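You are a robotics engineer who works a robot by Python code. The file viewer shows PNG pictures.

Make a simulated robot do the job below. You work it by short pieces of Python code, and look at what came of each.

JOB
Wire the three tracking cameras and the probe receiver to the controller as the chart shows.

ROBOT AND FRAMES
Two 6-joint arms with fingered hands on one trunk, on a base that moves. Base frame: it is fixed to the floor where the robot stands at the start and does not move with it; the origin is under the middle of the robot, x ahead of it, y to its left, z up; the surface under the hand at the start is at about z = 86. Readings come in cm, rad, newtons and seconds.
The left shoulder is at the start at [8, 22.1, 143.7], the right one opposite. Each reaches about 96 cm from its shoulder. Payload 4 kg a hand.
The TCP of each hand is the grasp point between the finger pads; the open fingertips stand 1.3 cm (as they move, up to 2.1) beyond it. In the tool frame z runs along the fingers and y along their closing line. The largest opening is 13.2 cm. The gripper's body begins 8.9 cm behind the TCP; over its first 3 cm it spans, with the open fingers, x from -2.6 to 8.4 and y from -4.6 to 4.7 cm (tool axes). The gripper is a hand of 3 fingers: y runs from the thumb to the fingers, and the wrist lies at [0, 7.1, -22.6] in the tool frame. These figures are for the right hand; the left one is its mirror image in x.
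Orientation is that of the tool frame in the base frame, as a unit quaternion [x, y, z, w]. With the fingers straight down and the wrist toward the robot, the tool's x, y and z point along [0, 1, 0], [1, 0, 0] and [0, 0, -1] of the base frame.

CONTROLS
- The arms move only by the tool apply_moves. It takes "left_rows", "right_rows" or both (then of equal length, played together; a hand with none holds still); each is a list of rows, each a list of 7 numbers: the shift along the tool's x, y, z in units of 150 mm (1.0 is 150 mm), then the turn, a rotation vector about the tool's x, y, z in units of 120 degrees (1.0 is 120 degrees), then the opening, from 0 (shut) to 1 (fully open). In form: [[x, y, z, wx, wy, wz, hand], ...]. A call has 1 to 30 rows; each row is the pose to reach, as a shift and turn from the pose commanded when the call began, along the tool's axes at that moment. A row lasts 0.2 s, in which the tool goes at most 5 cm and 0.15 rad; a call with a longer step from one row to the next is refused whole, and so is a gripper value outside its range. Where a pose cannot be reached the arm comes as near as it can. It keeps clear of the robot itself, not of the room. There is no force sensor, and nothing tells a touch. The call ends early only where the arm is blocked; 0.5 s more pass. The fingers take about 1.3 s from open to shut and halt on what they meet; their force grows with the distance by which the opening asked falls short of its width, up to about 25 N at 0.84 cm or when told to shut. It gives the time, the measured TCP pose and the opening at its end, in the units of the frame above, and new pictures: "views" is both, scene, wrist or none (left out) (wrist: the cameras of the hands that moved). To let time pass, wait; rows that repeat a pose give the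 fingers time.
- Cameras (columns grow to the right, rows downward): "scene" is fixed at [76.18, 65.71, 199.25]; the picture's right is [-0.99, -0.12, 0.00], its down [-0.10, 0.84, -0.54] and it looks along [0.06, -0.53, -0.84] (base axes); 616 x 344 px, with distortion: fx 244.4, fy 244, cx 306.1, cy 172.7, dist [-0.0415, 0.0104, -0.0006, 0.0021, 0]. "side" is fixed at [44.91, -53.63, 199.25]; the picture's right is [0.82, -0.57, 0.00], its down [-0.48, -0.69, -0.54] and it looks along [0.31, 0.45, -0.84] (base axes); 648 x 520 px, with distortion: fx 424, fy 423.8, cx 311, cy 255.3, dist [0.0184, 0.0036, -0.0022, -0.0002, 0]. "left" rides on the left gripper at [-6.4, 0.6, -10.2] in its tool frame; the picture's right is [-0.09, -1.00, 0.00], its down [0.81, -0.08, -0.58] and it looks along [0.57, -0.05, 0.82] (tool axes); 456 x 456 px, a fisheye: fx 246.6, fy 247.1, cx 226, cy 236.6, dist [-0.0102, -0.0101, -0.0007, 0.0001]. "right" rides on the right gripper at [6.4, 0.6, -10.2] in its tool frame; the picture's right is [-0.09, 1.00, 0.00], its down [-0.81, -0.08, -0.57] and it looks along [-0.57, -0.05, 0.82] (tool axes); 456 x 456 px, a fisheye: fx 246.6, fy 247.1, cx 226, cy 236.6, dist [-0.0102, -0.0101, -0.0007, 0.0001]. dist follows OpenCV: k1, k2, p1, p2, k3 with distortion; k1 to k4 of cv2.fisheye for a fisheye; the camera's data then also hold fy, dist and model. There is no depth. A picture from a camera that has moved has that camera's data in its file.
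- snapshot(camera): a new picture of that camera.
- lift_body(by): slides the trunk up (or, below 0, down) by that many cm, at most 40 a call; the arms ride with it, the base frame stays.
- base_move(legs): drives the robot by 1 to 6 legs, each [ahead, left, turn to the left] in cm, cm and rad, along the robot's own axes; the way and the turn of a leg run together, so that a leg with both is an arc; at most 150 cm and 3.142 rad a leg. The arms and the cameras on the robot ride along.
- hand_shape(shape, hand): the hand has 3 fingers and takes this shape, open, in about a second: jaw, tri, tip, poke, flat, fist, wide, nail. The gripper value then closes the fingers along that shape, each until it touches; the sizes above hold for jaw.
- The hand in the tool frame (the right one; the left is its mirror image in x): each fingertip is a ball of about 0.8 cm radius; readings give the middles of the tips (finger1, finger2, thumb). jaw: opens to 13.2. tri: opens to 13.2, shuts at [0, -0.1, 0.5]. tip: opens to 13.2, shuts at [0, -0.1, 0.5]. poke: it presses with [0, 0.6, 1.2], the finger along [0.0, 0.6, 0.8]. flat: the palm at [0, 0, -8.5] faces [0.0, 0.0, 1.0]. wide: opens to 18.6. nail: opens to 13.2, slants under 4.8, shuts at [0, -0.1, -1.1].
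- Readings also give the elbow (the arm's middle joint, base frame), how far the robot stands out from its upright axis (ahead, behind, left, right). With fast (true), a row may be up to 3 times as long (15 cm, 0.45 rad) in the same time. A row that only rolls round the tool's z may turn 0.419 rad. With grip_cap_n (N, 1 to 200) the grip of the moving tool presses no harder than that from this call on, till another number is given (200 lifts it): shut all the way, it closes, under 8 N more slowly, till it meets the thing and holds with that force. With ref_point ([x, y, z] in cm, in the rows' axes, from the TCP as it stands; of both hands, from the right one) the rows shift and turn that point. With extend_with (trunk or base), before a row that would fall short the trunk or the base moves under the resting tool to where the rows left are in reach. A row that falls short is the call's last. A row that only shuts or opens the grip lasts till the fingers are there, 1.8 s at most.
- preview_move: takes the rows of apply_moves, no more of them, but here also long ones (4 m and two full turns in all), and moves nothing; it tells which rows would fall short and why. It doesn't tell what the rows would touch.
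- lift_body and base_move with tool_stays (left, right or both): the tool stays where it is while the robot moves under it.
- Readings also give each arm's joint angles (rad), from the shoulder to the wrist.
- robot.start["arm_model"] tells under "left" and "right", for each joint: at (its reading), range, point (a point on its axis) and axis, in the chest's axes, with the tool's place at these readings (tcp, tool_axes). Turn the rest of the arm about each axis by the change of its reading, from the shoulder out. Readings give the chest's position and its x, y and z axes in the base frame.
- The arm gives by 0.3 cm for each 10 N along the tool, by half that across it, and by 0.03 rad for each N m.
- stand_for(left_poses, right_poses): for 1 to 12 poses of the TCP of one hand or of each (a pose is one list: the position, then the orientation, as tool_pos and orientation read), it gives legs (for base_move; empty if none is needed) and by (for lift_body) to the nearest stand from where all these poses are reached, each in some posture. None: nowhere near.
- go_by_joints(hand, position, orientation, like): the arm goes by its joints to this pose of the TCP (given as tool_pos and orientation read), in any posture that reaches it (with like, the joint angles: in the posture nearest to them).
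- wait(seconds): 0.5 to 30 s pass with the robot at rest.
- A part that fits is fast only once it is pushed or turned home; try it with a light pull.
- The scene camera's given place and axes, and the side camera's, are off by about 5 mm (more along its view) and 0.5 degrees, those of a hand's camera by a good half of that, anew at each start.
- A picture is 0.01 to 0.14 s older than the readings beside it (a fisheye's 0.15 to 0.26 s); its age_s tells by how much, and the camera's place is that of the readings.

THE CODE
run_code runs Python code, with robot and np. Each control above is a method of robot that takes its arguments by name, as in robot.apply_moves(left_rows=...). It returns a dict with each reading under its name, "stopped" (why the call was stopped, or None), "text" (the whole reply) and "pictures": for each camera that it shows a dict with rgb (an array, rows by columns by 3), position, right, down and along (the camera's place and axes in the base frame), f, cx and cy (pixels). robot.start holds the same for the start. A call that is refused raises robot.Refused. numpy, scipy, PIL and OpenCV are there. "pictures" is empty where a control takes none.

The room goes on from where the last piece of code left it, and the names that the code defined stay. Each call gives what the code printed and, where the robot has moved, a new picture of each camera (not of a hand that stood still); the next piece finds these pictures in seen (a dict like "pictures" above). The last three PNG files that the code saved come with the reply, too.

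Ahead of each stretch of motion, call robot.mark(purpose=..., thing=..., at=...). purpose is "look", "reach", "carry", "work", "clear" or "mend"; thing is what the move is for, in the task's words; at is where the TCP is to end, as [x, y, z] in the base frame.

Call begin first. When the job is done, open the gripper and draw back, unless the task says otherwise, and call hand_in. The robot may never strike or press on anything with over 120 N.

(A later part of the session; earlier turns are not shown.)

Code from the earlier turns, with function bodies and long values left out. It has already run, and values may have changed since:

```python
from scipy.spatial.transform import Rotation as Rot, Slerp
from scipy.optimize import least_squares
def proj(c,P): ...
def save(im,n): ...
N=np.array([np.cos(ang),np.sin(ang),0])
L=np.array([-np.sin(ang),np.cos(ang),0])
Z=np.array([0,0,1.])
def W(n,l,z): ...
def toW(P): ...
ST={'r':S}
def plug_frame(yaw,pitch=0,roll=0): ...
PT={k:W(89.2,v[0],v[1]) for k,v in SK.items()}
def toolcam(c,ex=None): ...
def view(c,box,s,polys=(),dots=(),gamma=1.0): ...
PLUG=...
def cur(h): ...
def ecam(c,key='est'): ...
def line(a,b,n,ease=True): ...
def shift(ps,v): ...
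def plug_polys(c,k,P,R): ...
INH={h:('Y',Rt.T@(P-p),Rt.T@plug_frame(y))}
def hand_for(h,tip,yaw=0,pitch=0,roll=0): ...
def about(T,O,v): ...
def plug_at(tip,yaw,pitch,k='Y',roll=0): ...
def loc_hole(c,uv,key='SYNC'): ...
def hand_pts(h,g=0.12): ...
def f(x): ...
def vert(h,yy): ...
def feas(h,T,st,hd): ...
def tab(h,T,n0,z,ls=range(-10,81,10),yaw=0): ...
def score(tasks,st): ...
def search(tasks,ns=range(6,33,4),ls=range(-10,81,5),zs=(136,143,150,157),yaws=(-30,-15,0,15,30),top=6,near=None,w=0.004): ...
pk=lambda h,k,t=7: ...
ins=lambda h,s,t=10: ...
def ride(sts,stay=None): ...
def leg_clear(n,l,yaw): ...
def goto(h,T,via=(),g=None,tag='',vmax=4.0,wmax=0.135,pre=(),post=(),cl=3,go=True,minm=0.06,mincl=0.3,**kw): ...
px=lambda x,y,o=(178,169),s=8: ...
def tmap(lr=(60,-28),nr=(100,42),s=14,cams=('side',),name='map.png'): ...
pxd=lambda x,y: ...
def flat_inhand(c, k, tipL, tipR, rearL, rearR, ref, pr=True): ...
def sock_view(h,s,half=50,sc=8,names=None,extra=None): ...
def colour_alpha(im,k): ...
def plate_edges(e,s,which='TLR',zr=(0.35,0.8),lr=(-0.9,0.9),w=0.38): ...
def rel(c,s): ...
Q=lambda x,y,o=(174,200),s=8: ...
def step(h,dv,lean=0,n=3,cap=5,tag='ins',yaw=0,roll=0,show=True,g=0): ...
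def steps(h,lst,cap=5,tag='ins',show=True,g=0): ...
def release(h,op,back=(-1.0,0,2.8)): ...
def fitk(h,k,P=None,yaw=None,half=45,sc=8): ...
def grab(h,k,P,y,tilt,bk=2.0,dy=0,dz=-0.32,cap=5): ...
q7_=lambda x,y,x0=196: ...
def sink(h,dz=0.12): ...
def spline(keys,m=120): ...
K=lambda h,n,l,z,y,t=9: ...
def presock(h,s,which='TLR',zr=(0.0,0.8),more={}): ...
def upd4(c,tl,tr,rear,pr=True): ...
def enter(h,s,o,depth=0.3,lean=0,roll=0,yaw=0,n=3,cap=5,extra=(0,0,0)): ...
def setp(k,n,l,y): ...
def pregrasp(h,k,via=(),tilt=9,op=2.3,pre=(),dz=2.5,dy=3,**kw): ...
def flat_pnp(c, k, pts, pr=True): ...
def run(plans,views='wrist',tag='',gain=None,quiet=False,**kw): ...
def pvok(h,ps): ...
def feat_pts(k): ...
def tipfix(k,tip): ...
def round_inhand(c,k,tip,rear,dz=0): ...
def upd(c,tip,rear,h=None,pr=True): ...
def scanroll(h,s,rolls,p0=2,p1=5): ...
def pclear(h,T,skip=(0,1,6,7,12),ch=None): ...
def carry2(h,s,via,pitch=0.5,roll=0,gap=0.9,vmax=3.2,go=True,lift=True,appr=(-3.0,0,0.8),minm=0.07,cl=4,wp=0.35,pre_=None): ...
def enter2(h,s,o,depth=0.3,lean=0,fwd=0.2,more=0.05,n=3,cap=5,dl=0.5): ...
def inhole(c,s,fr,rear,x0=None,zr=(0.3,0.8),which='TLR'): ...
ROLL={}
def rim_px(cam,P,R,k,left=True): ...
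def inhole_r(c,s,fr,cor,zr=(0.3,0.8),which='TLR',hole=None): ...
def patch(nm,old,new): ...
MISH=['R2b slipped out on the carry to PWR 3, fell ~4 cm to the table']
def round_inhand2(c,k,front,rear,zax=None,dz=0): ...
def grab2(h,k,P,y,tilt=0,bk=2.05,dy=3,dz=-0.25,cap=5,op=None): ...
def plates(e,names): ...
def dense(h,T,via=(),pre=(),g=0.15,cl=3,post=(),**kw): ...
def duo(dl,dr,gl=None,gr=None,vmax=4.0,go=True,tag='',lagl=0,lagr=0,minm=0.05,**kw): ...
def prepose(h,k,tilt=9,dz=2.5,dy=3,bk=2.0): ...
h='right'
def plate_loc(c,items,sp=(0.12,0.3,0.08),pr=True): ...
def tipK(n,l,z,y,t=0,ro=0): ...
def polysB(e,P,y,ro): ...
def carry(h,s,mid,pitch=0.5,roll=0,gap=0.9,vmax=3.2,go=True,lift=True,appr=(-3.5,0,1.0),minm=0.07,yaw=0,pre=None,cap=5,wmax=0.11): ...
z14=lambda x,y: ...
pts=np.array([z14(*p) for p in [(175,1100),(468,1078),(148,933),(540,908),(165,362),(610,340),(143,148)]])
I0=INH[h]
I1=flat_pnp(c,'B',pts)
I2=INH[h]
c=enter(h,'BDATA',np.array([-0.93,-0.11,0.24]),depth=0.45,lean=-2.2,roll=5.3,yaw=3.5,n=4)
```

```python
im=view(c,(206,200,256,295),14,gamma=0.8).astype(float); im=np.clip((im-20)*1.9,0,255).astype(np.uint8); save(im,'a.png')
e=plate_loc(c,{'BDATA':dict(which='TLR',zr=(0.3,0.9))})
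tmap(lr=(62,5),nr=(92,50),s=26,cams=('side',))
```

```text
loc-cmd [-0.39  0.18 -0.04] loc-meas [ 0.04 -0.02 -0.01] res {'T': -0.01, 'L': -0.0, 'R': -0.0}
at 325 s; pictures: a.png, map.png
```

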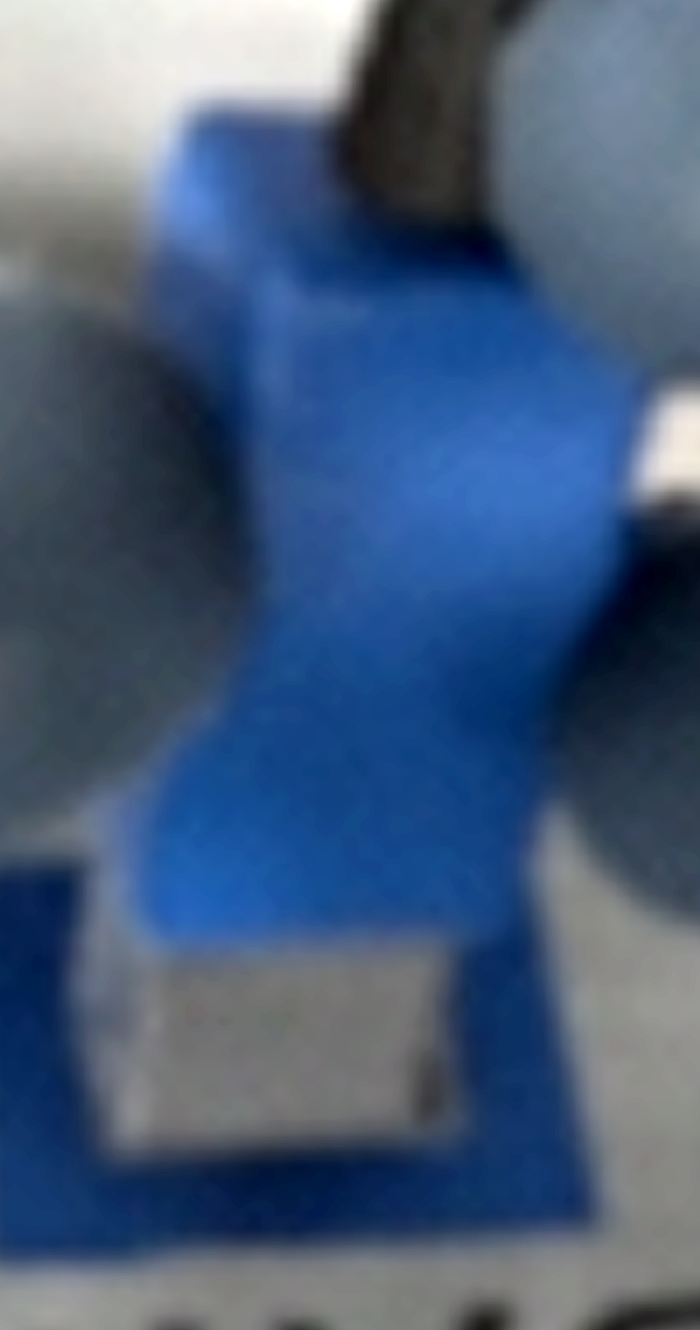

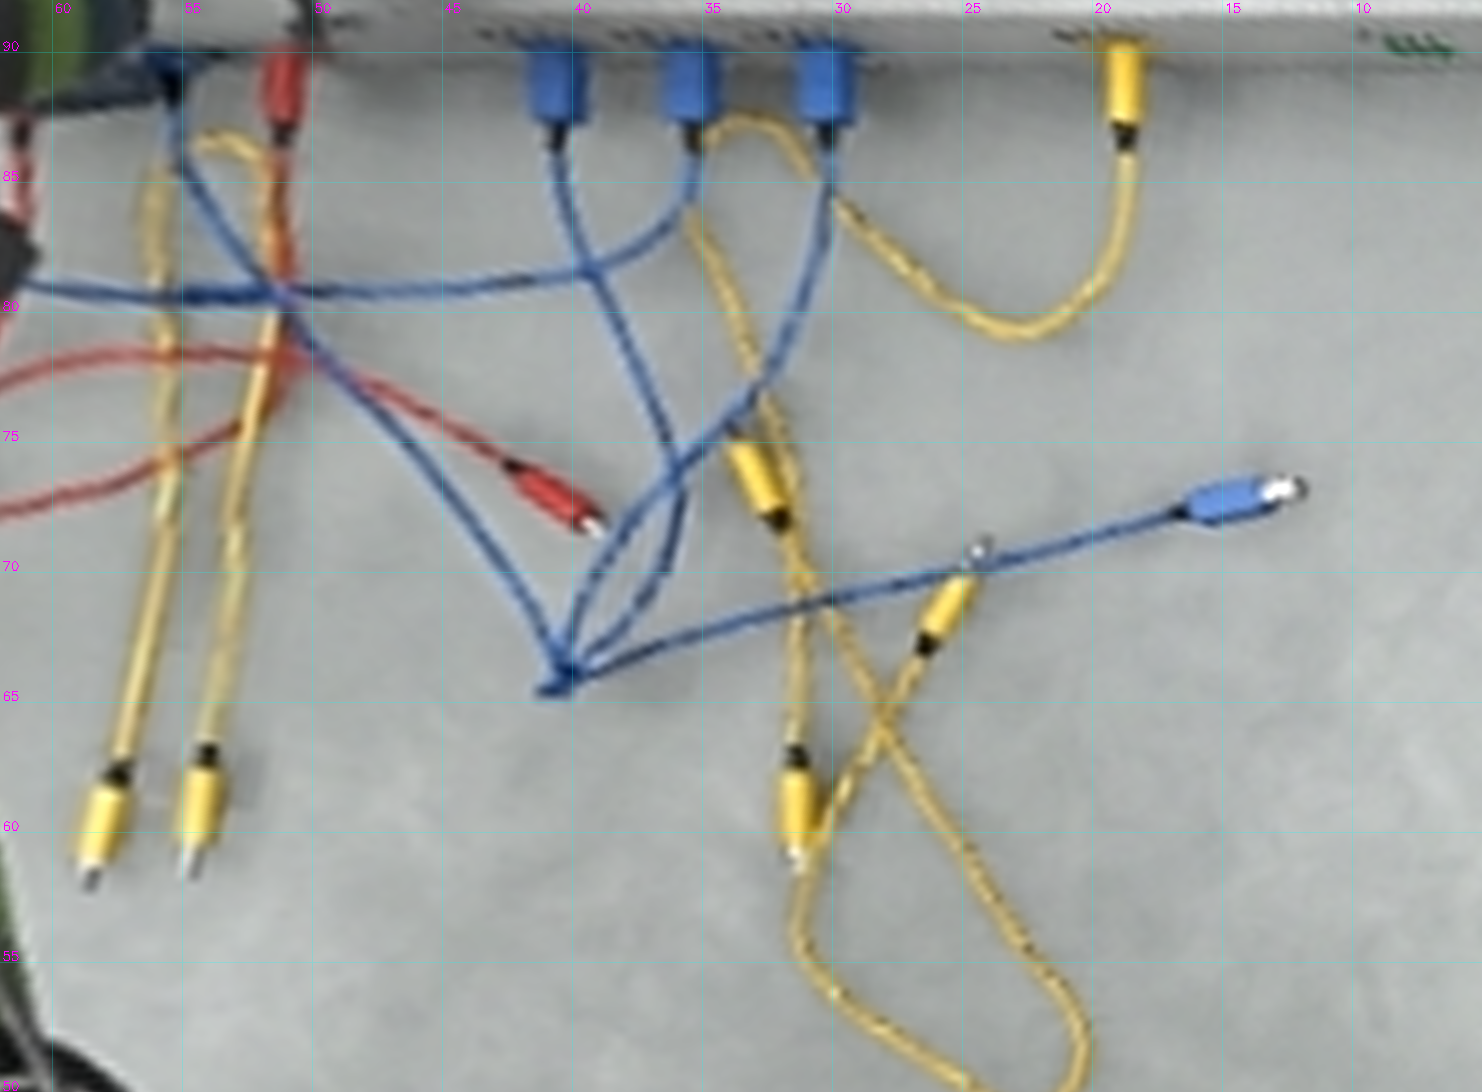

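```python
def flat_pnp(c,k,pts,pr=True,sg_=(.3,.3,.3,8,8,10)):
    d=PLUG[k]; t=toolcam(c); a=d['Lb']/2; sg=-1
    F=np.array([[a+d['pin'],sg*s*d['pw']/2,d['pt']/2] for s in(1,-1)]+[[x,sg*s*(d['w']/2-0.01),d['t']/2-0.03] for x in(a,-a) for s in(1,-1)]+[[-a,sg*(d['w']/2-0.02),-d['t']/2+0.06],[-a,-sg*(d['w']/2-0.02),-d['t']/2+0.06]])
    ix=[i for i,p in enumerate(pts) if p is not None]; F=F[ix]; U=np.array([pts[i] for i in ix])
    _,P0,R0=INH[c['name']]
    f=lambda x:(P0+x[:3],R0@Rot.from_euler('ZYX',[x[3],-x[4],x[5]],degrees=True).as_matrix())
    o=least_squares(lambda x:np.r_[((proj(t,F@f(x)[1].T+f(x)[0])-U)/0.3).ravel(),x/np.array(sg_)],np.zeros(6))
    P,R=f(o.x); print('pnp shift',o.x.round(2),'rms',(np.sqrt(np.mean(o.fun[:2*len(ix)]**2))*0.3).round(2),'mid',P.round(2),'tip',(P+R[:,0]*(a+d['pin'])).round(2)); return k,P,R
z14=lambda x,y,y0=200:np.array([206+x/14,y0+y/14])
pts=[z14(*p) if p else None for p in [(125,1160),(415,1140),(145,950),(510,930),(265,295),None,(185,108)]]
I0=INH[h]; I1=flat_pnp(c,'B',pts,sg_=(.3,.3,.12,8,8,10)); INH[h]=I1; o1=rel(c,'BDATA')
save(np.hstack([view(c,(196,200,266,305),7,gamma=0.6,polys=plug_polys(toolcam(c),*I)) for I in (I1,)]),'d1.png')
```

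```text
pnp shift [ 0.48  0.08 -0.21 -7.98  6.24 -8.78] rms 0.58 mid [-0.46  0.09 -0.77] tip [-2.8  -0.54 -0.86]
tip-socket [-0.37 -0.15  0.4 ] yaw -8.4 pitch 10.0 roll -8.1 lean 8.9
at 325 s; pictures: d1.png
```

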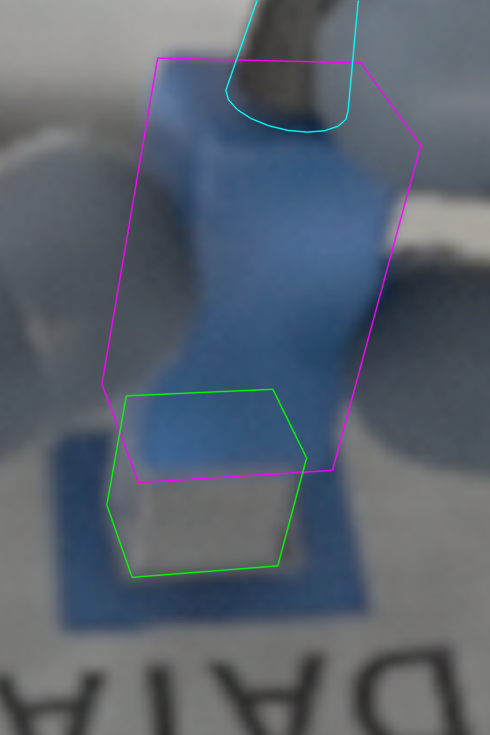

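```python
def flat_world(c,k,s,pts,n0,sn=0.05,x0=(0,0,0,0,0,0)):
    d=PLUG[k]; e=ecam(c,'loc'); a=d['Lb']/2; sg=-1; S=PT[s]
    F=np.array([[a+d['pin'],sg*s_*d['pw']/2,d['pt']/2] for s_ in(1,-1)]+[[x,sg*s_*(d['w']/2-0.01),d['t']/2-0.03] for x in(a,-a) for s_ in(1,-1)]+[[-a,sg*(d['w']/2-0.02),-d['t']/2+0.06],[-a,-sg*(d['w']/2-0.02),-d['t']/2+0.06]])
    ix=[i for i,p in enumerate(pts) if p is not None]; F=F[ix]; U=np.array([pts[i] for i in ix])
    def f(x): R=plug_frame(*x[3:]); return S+W(*x[:3])-R[:,0]*(a+d['pin']),R
    o=least_squares(lambda x:np.r_[((proj(e,F@f(x)[1].T+f(x)[0])-U)/0.3).ravel(),(x[0]-n0)/sn],np.array(x0,float)+1e-3)
    P,R=f(o.x); p,Rh=c['loc']; print('tip',o.x[:3].round(2),'ypr',o.x[3:].round(1),'rms',(np.sqrt(np.mean(o.fun[:-1]**2))*0.3).round(2),'mid in tool',(Rh.T@(P-p)).round(2)); return k,Rh.T@(P-p),Rh.T@R
Is=[flat_world(c,'B','BDATA',pts,n0) for n0 in (-0.4,-0.15,0.05,0.2)]
save(np.hstack([view(c,(196,200,266,305),7,gamma=0.6,polys=plug_polys(toolcam(c),*I)) for I in Is]),'d1.png')
```

```text
tip [-0.42 -0.16  0.43] ypr [-8.4  9.5 -8.3] rms 0.57 mid in tool [-0.42  0.1  -0.83]
tip [-0.27 -0.14  0.34] ypr [-8.5 10.8 -8.1] rms 0.63 mid in tool [-0.55  0.08 -0.65]
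tip [-0.15 -0.12  0.26] ypr [-8.6 11.9 -7.9] rms 0.71 mid in tool [-0.66  0.07 -0.51]
tip [-0.06 -0.11  0.2 ] ypr [-8.7 12.7 -7.7] rms 0.8 mid in tool [-0.74  0.06 -0.4 ]
at 325 s; pictures: d1.png
```

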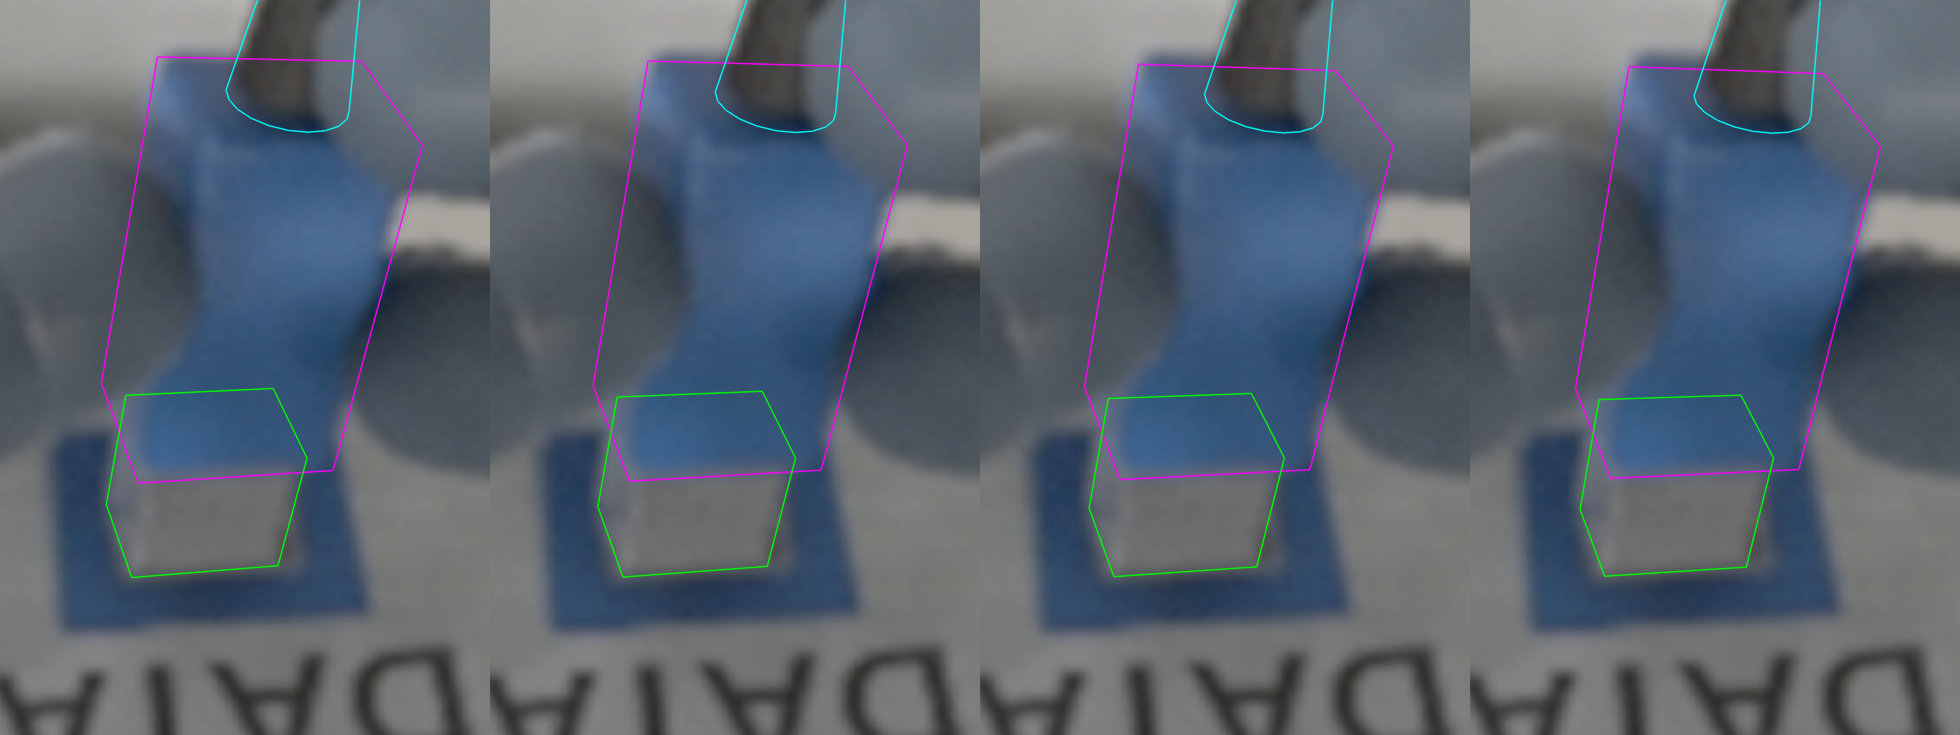

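```python
MISH.append('B1a met the rim of B DATA and twisted in the grip')
INH[h]=Is[2]; k,Pt,Rp=INH[h]; T0=cur(h); Tl_=c['loc']; tipT=Pt+Rp[:,0]*(1.35+1.08)
tipW=Tl_[0]+Tl_[1]@tipT
def aim(h,s,off,rot):
    # command pose that puts the tip at socket+off after turning by rot=(roll,lean,yaw); the arm's present give is dropped
    c=ST[h]; k,Pt,Rp=INH[h]; d=PLUG[k]; tipT=Pt+Rp[:,0]*(d['Lb']/2+d['pin']); T0=cur(h); Tr=about(T0,T0[0]+T0[1]@tipT,W(rot[0],-rot[1],rot[2]))
    now=c['loc'][0]+c['loc'][1]@tipT; return shift(Tr,PT[s]+W(*off)-now)
T1=aim(h,'BDATA',(-0.5-0.3,0.1,0.0),(4,-1.5,7.5)); print(toW(T1[0]-T0[0]),pclear(h,T1),pclear(h,shift(T1,N*0.9)))
robot.mark(purpose='mend',thing='square the blue data plug before B DATA',at=T1[0].tolist())
Tm_=shift(T0,W(-0.55,0,0))
r=run({h:(line(T0,Tm_,2,False)+line(Tm_,T1,3,False),0)},tag='fix',grip_cap_n=10); c=presock(h,'BDATA')
im=view(c,(206,200,256,295),14,gamma=0.8).astype(float); im=np.clip((im-20)*1.9,0,255).astype(np.uint8); save(im,'a.png')
```

```text
[-0.69436793 -0.08294191 -0.1712278 ] (-0.1, 5, 18, 0.35) (-0.8, 5, 18, 0.36)
right W [ 85.77  42.34 101.84] err [-0.11  0.   -0.04] [-0.1  0.1 -0.1] open 0.78 [[1.18, 1.24, -1.12], [-1.16, 1.32, -1.06], [-0.01, -1.19, -1.19]] t 326.8
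loc-cmd [ 0.02 -0.01  0.01] loc-meas [ 0.14 -0.02  0.05] res {'T': -0.01, 'L': -0.0, 'R': -0.0}
tip-socket [-0.39 -0.09  0.05] yaw -2.0 pitch 10.1 roll -4.0 lean 6.3
at 327 s; pictures: scene, right, side, d1.png, a.png
```

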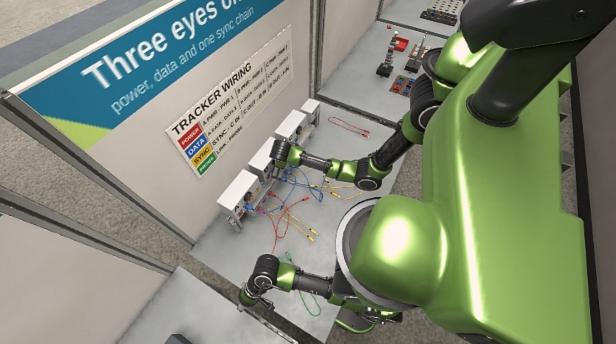

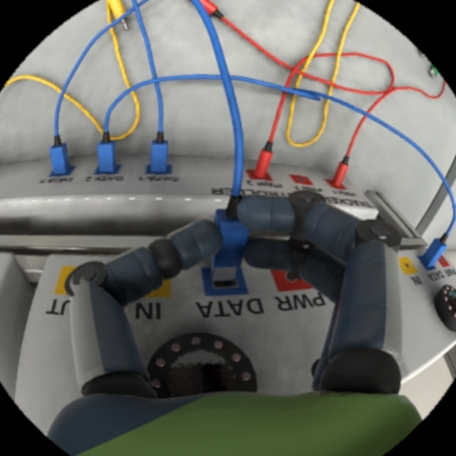

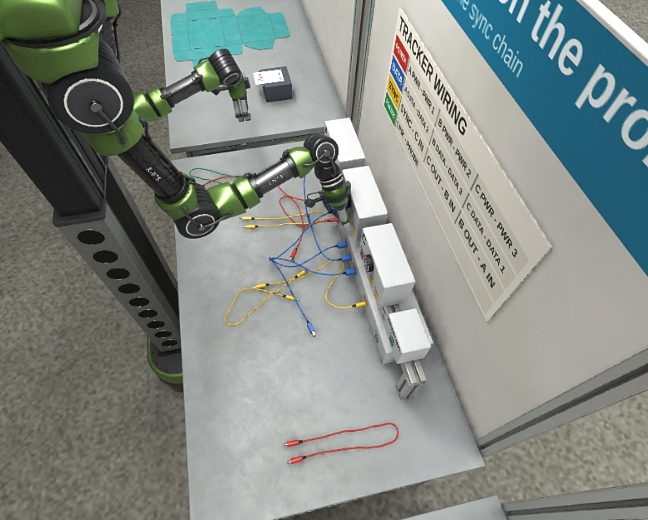

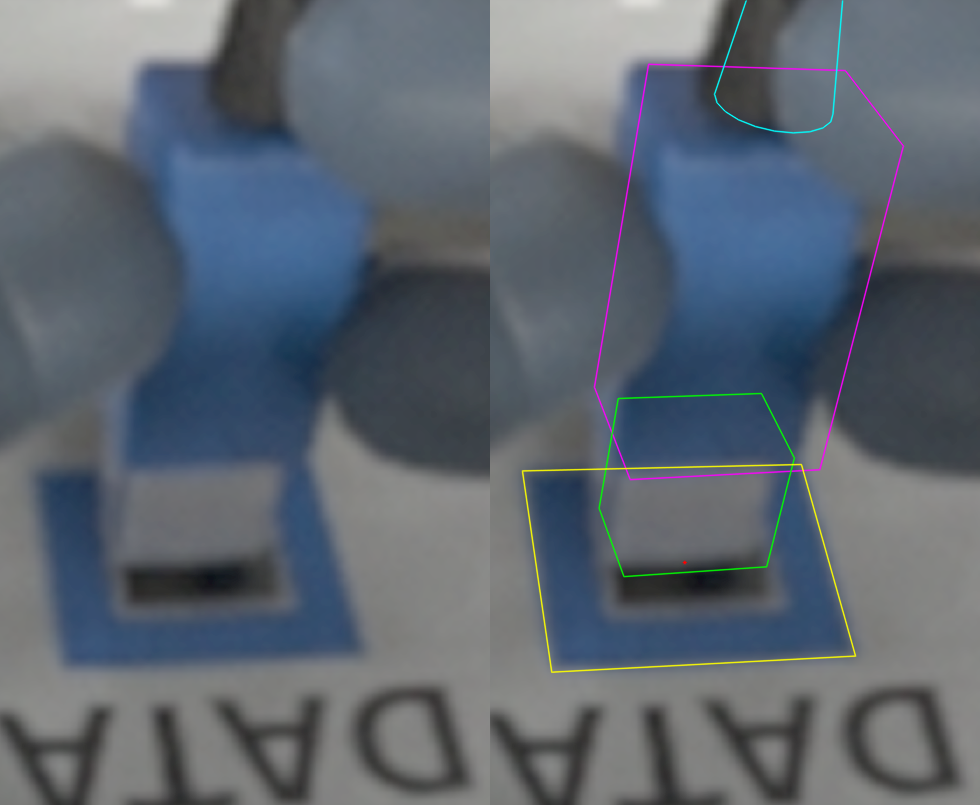

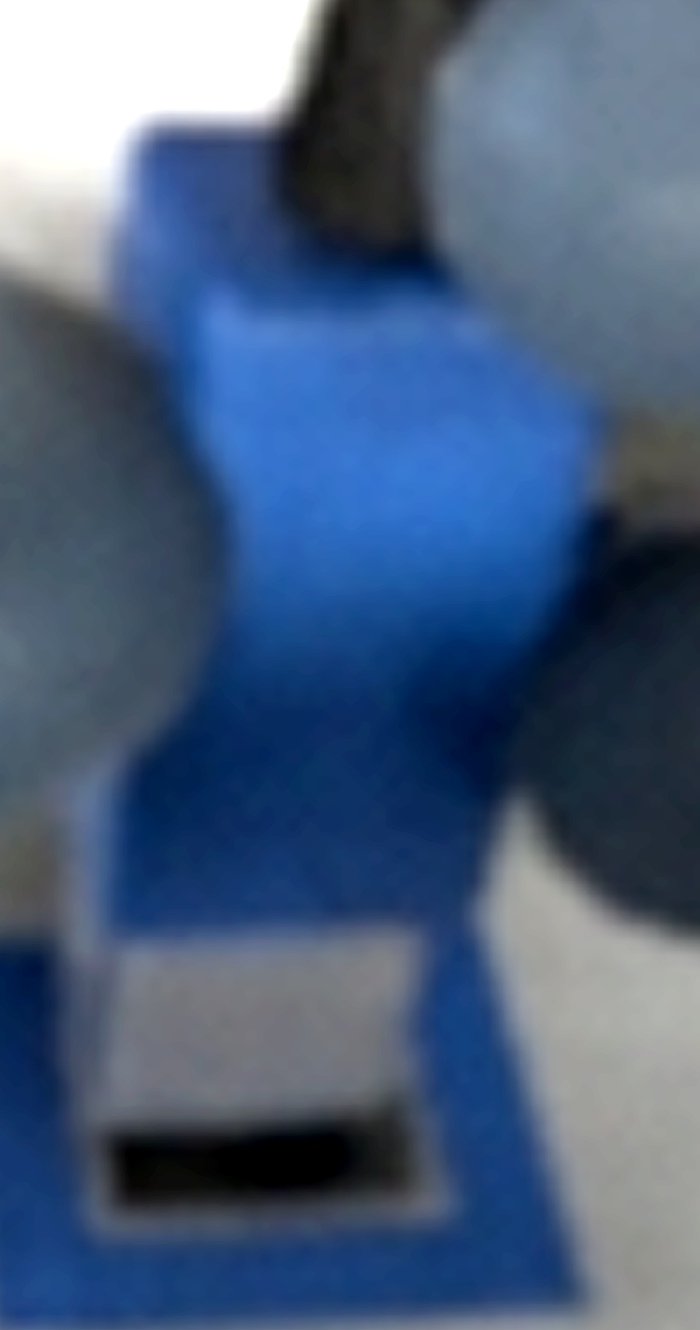

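```python
pts=[z14(*p) if p else None for p in [(100,1130),(395,1105),(105,945),(475,920),(205,315),None,(135,125)]]
Is=[flat_world(c,'B','BDATA',pts,n0) for n0 in (-0.7,-0.5,-0.3)]
save(np.hstack([view(c,(196,200,266,305),7,gamma=0.6,polys=plug_polys(toolcam(c),*I)) for I in Is]),'d1.png')
```

```text
tip [-0.65 -0.23  0.07] ypr [ 0.4  3.8 -3.6] rms 0.36 mid in tool [-0.37 -0.03 -0.87]
tip [-0.53 -0.19 -0.01] ypr [ 0.3  4.8 -3.5] rms 0.35 mid in tool [-0.48 -0.05 -0.72]
tip [-0.4  -0.16 -0.1 ] ypr [ 0.2  5.9 -3.3] rms 0.42 mid in tool [-0.59 -0.06 -0.57]
at 327 s; pictures: d1.png
```

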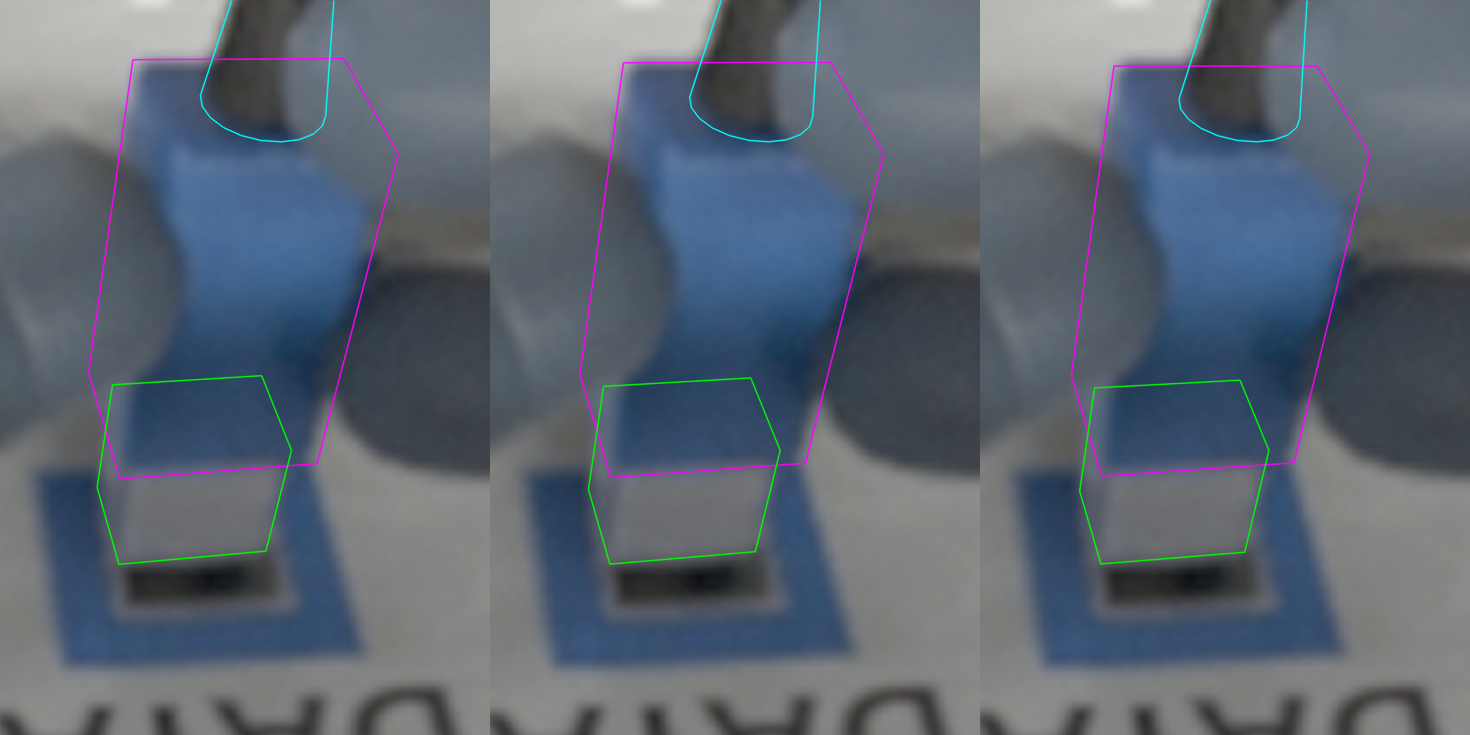

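```python
INH[h]=Is[1]
c=enter(h,'BDATA',np.array([-0.48,-0.17,-0.04]),depth=0.4,lean=1.5,roll=0.5,yaw=0,n=3,cap=10)
```

```text
clear (-0.6, 5, 18, 0.38)
right W [ 86.3   42.59 101.83] err [-0.49  0.08 -0.02] [-0.1  0.5  0.1] open 0.82 [[1.31, 1.26, -1.01], [-1.16, 1.32, -1.06], [-0.01, -1.19, -1.19]] t 328.0
at 328 s; pictures: scene, right, side, d1.png
```

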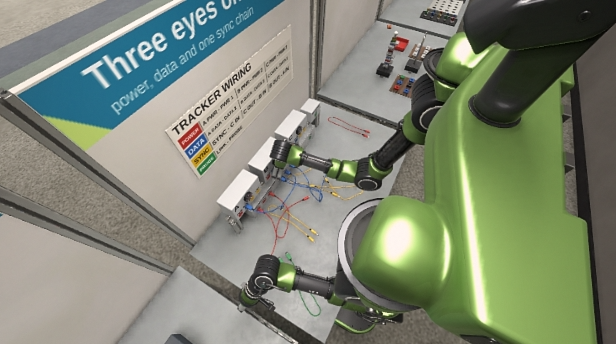

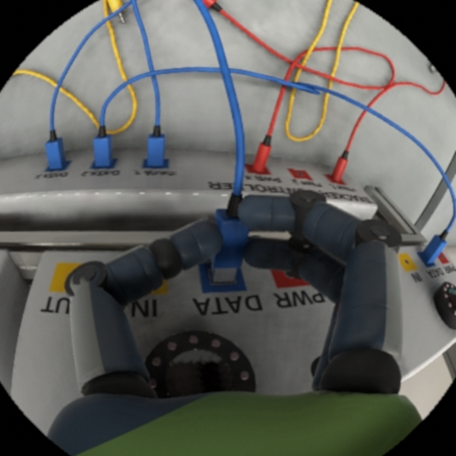

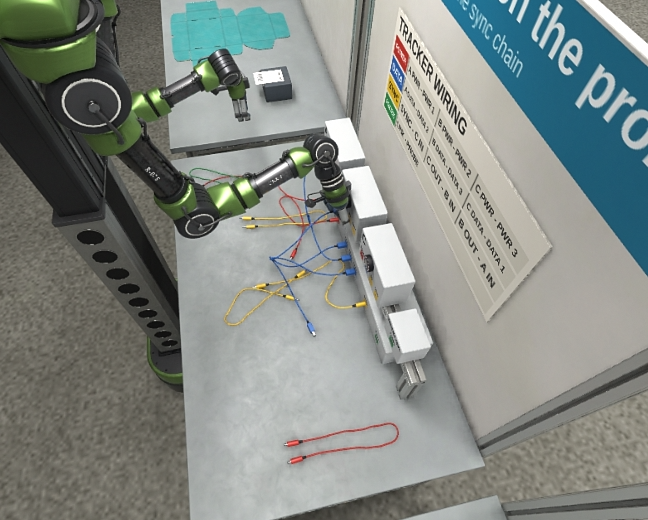

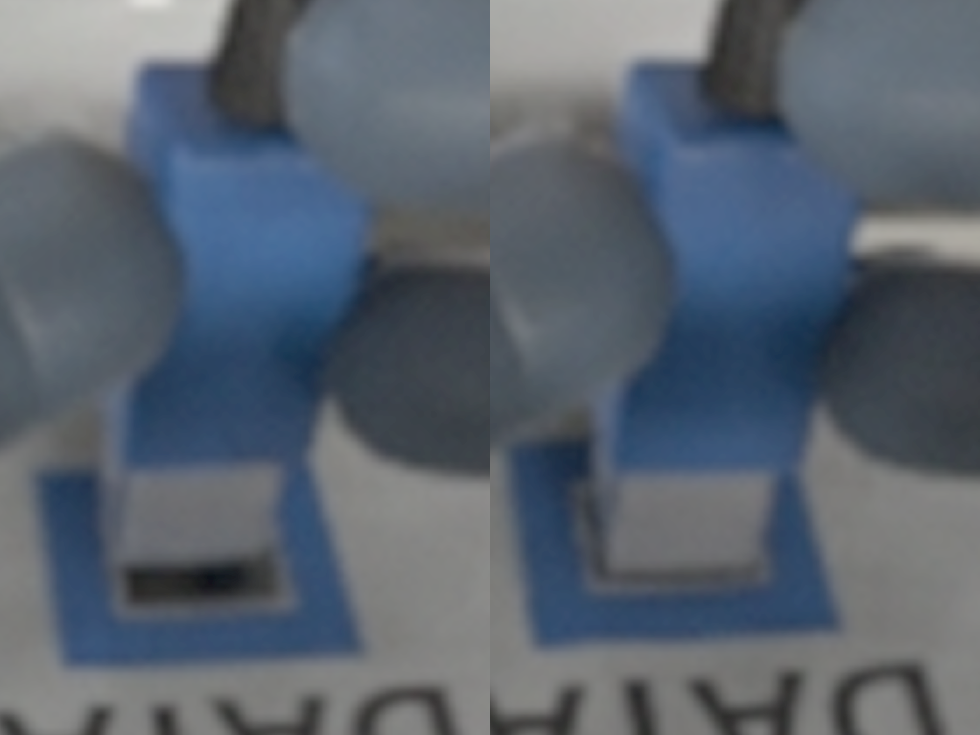

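```python
def big(c,name='a.png'):
    im=view(c,(206,200,256,295),14,gamma=0.8).astype(float); im=np.clip((im-20)*1.9,0,255).astype(np.uint8); save(im,name)
big(c); e=plate_loc(c,{'BDATA':dict(which='TLR',zr=(0.3,0.9))})
```

```text
loc-cmd [-0.48  0.01 -0.04] loc-meas [ 0.01 -0.07 -0.02] res {'T': -0.01, 'L': -0.01, 'R': -0.01}
at 328 s; pictures: a.png
```

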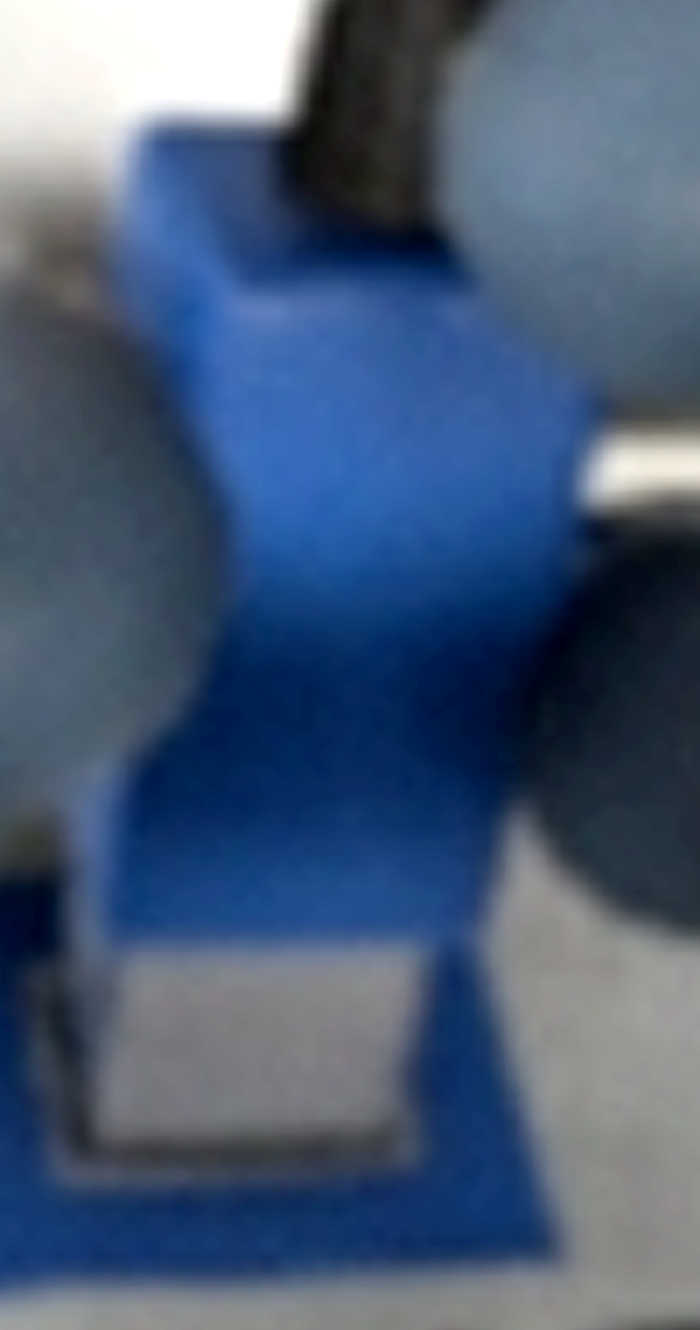

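```python
pts=[z14(*p) if p else None for p in [(95,1142),(395,1130),(103,950),(475,940),(210,303),None,(135,122)]]
Is=[flat_world(c,'B','BDATA',pts,n0,sn=0.02) for n0 in (-0.15,0.0,0.15)]
e=ecam(c,'loc'); S=PT['BDATA']; hole=[(proj(e,np.array([S+L*a*0.63+Z*b*0.45 for a,b in((-1,-1),(-1,1),(1,1),(1,-1))])),(255,0,0))]
save(np.hstack([view(c,(196,200,266,305),7,gamma=0.6,polys=plug_polys(toolcam(c),*I)+hole) for I in Is]),'d1.png')
```

```text
tip [-0.16 -0.03  0.07] ypr [-0.3  7.9 -1.7] rms 0.44 mid in tool [-0.48 -0.04 -0.74]
tip [-0.02  0.01 -0.02] ypr [-0.5  9.1 -1.5] rms 0.51 mid in tool [-0.61 -0.06 -0.58]
tip [ 0.12  0.05 -0.11] ypr [-0.6 10.3 -1.3] rms 0.63 mid in tool [-0.73 -0.07 -0.42]
at 328 s; pictures: d1.png
```

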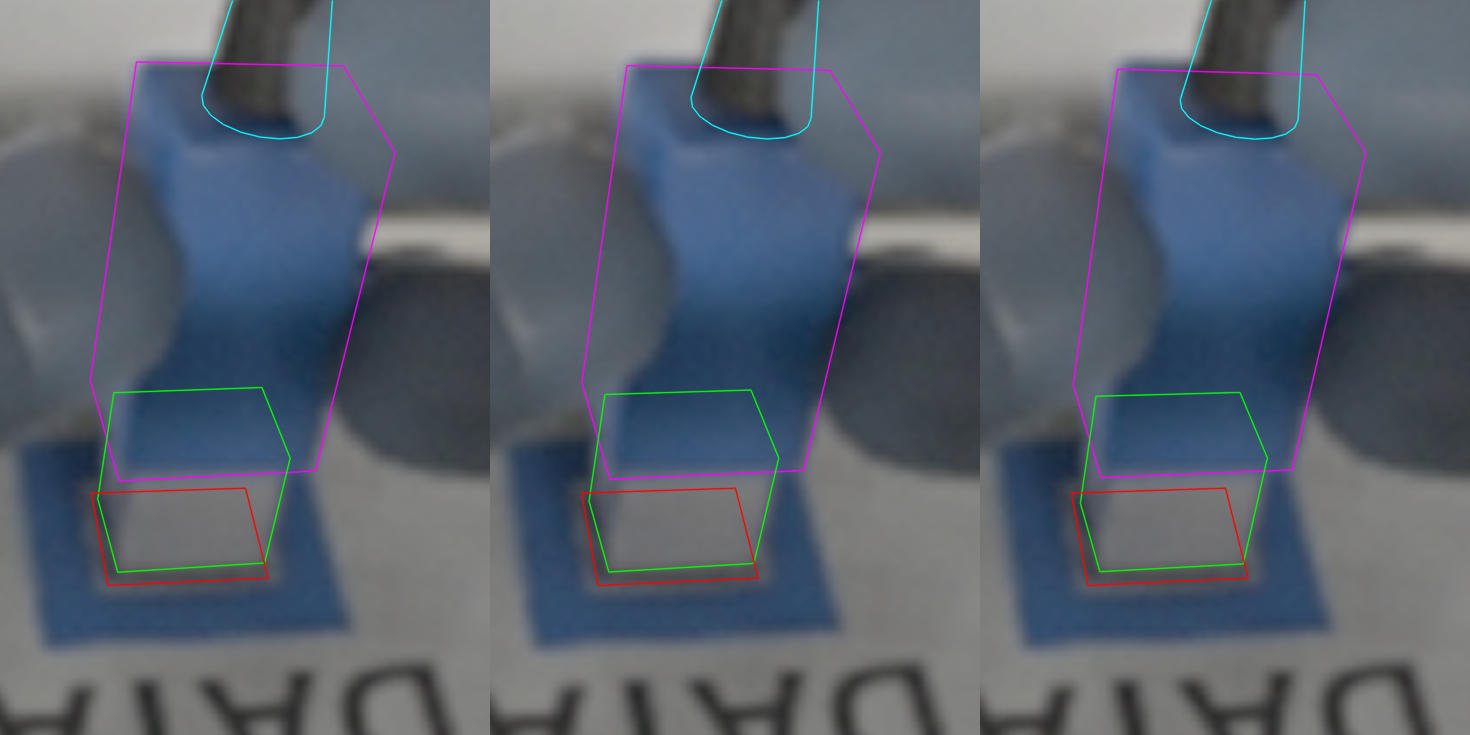

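```python
INH[h]=Is[1]
c=steps(h,[((-0.05,-0.05,0.25),0,2),((0.3,0,0.25),2.0,3)],cap=10)
```

```text
clear (-0.3, 5, 18, 0.4)
right W [ 86.59  42.59 102.31] err [-0.47  0.12 -0.05] [-0.   0.4  0.2] open 0.85 [[1.17, 1.36, -1.18], [-1.18, 1.12, -1.08], [-0.01, -1.19, -1.19]] t 329.5
at 329 s; pictures: scene, right, side, d1.png
```

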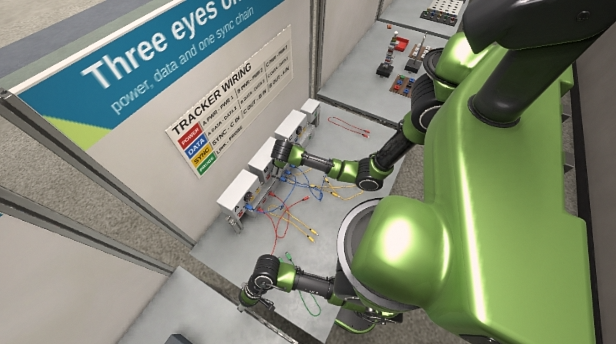

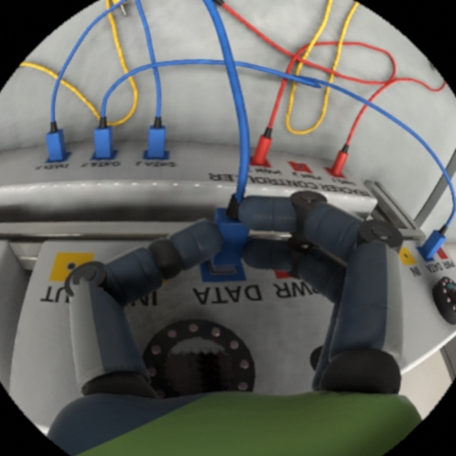

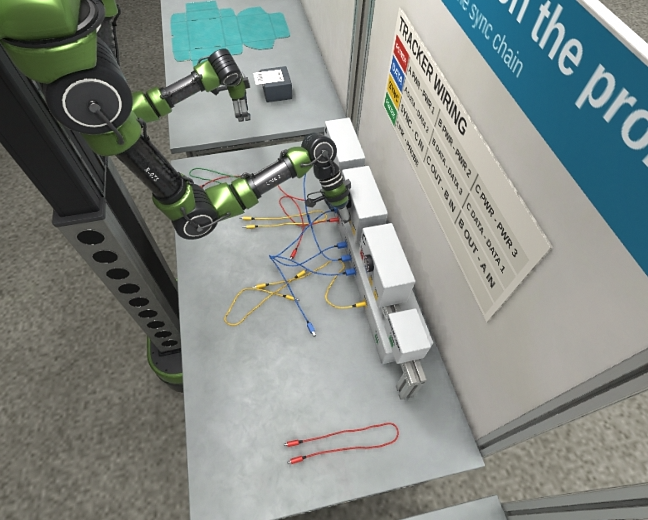

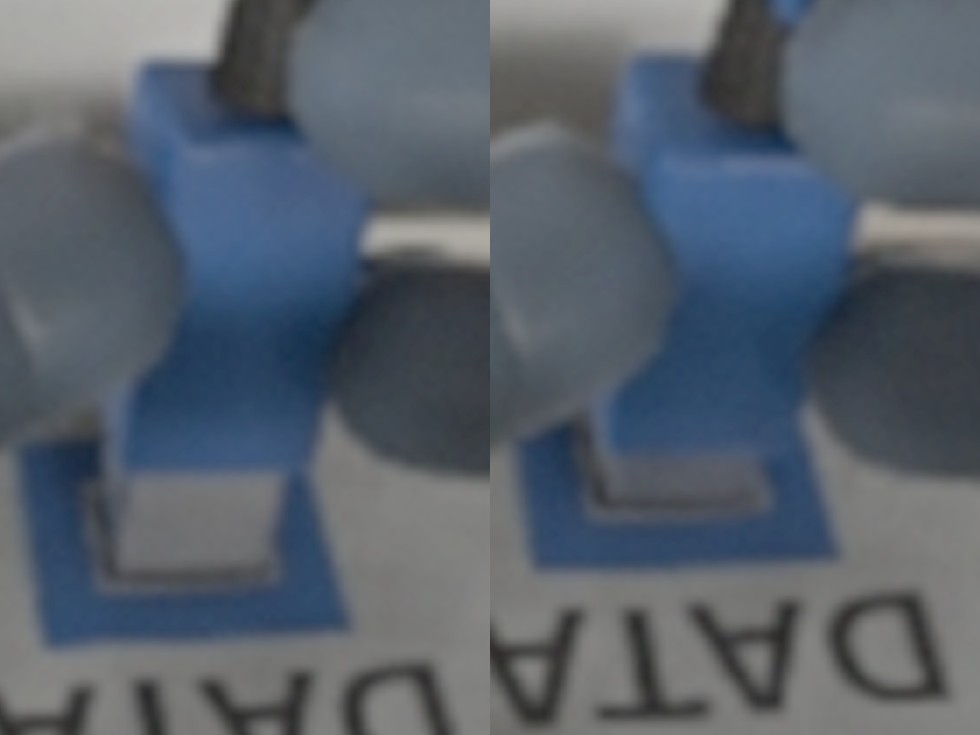

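```python
ROLL['BDATA']=0
x=inhole(c,'BDATA',(702,454),(762,165))
```

```text
loc-cmd [-0.47  0.   -0.12] loc-meas [-0.   -0.12 -0.08] res {'T': -0.0, 'L': 0.01, 'R': 0.01}
gap 0.70 yaw 0.2 pitch 4.3 res [-1.  -0.2  0.2  0. ] mid in tool [-0.69 -0.11 -0.38] was [-0.61 -0.06 -0.58] grip off axis [-0.01 -0.2 ]
at 329 s; pictures: none, as the robot has not moved
```

```python
robot.mark(purpose='work',thing='press blue data plug home in B DATA',at=(cur(h)[0]+W(0.9,0,0.25)).tolist())
c=steps(h,[((0.0,0.0,0.22),1.5,2),((0.85,-0.03,0.0),2.5,4)],cap=10)
```

```text
clear (-0.5, 1, 15, 0.46)
right W [ 87.25  42.48 102.52] err [-0.7   0.05 -0.06] [-0.3  0.7  0.4] open 0.87 [[1.17, 1.36, -1.18], [-1.18, 1.12, -1.08], [0.02, -1.06, -1.23]] t 331.1
at 331 s; pictures: scene, right, side, d1.png
```

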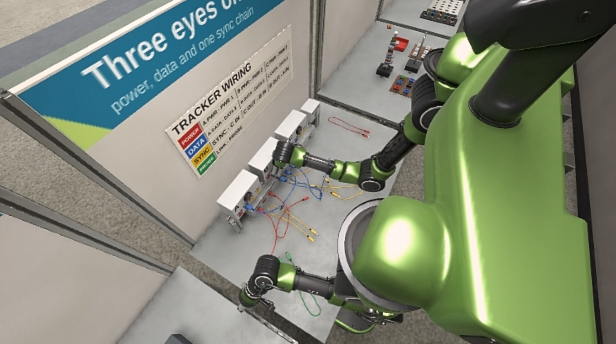

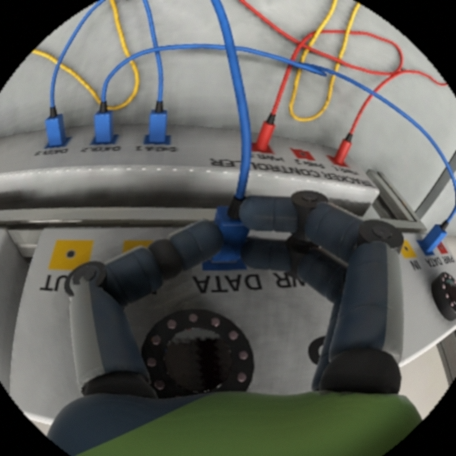

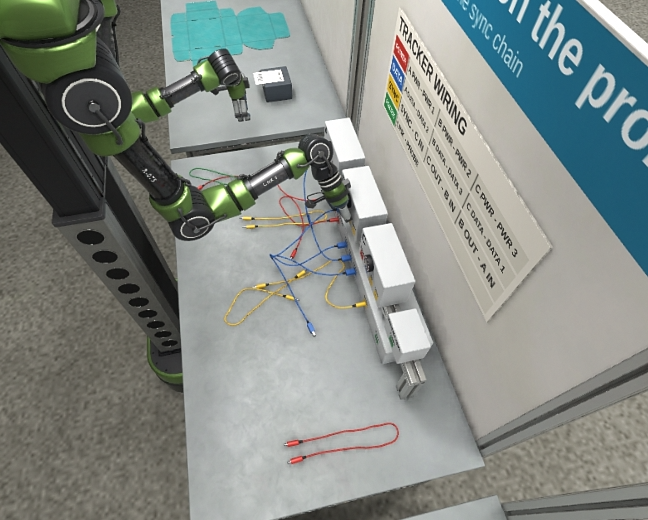

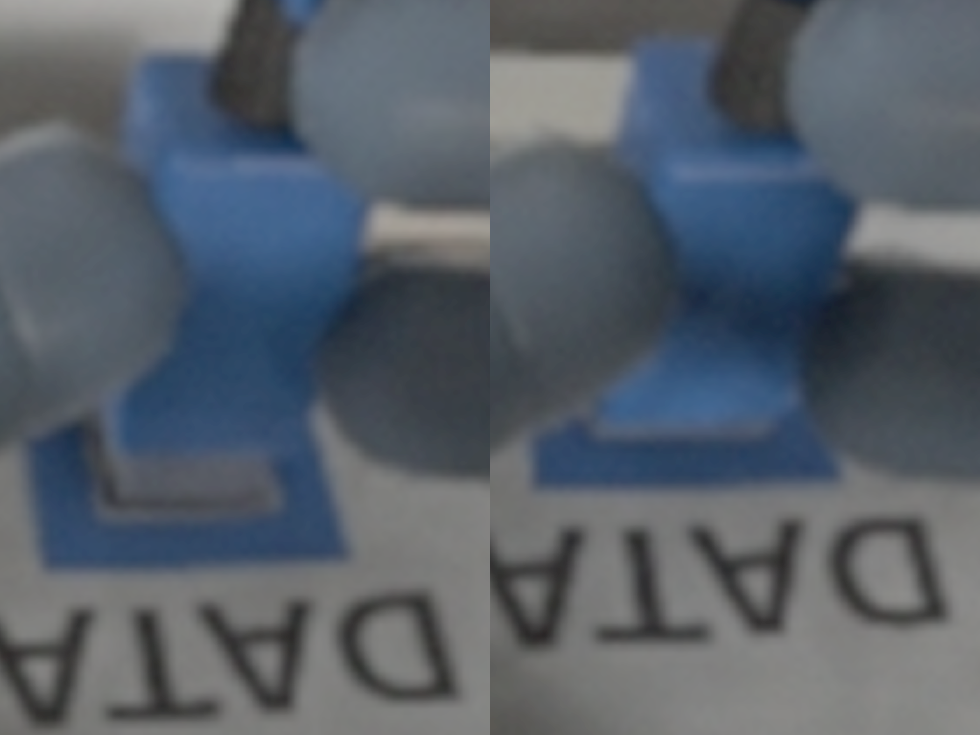

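```python
x=inhole(c,'BDATA',(695,423),(765,170),zr=(0.55,0.9)); print(pclear(h,c['loc']))
dl=-np.sin(np.radians(-x[1]))*2.2; dz=np.sin(np.radians(x[2]))*2.2; print(dl,dz)
c=steps(h,[((-0.2,np.clip(dl,-.1,.1),np.clip(dz,-.1,.12)),(0,0.5,-1.5),2),((0.6,0,0.0),(0,0.7,-1.0),3)],cap=10)
```

```text
loc-cmd [-0.81  0.03 -0.1 ] loc-meas [-0.11 -0.02 -0.03] res {'T': -0.0, 'L': -0.02, 'R': -0.02}
gap 0.20 yaw -0.1 pitch 0.7 res [-1.3 -0.4  0.1  0. ] mid in tool [-0.62 -0.12 -0.22] was [-0.61 -0.06 -0.58] grip off axis [ 0.   -0.03]
(0.1, 5, 18, 0.45)
-0.0027732163939984253 0.025293645976840088
clear (-0.5, 5, 17, 0.45)
right W [ 87.27  42.45 102.58] err [-1.1   0.02 -0.03] [-0.1  0.6  0.5] open 0.9 [[1.17, 1.36, -1.18], [-1.2, 1.28, -1.05], [0.02, -1.06, -1.23]] t 332.4
at 332 s; pictures: scene, side, d1.png
```

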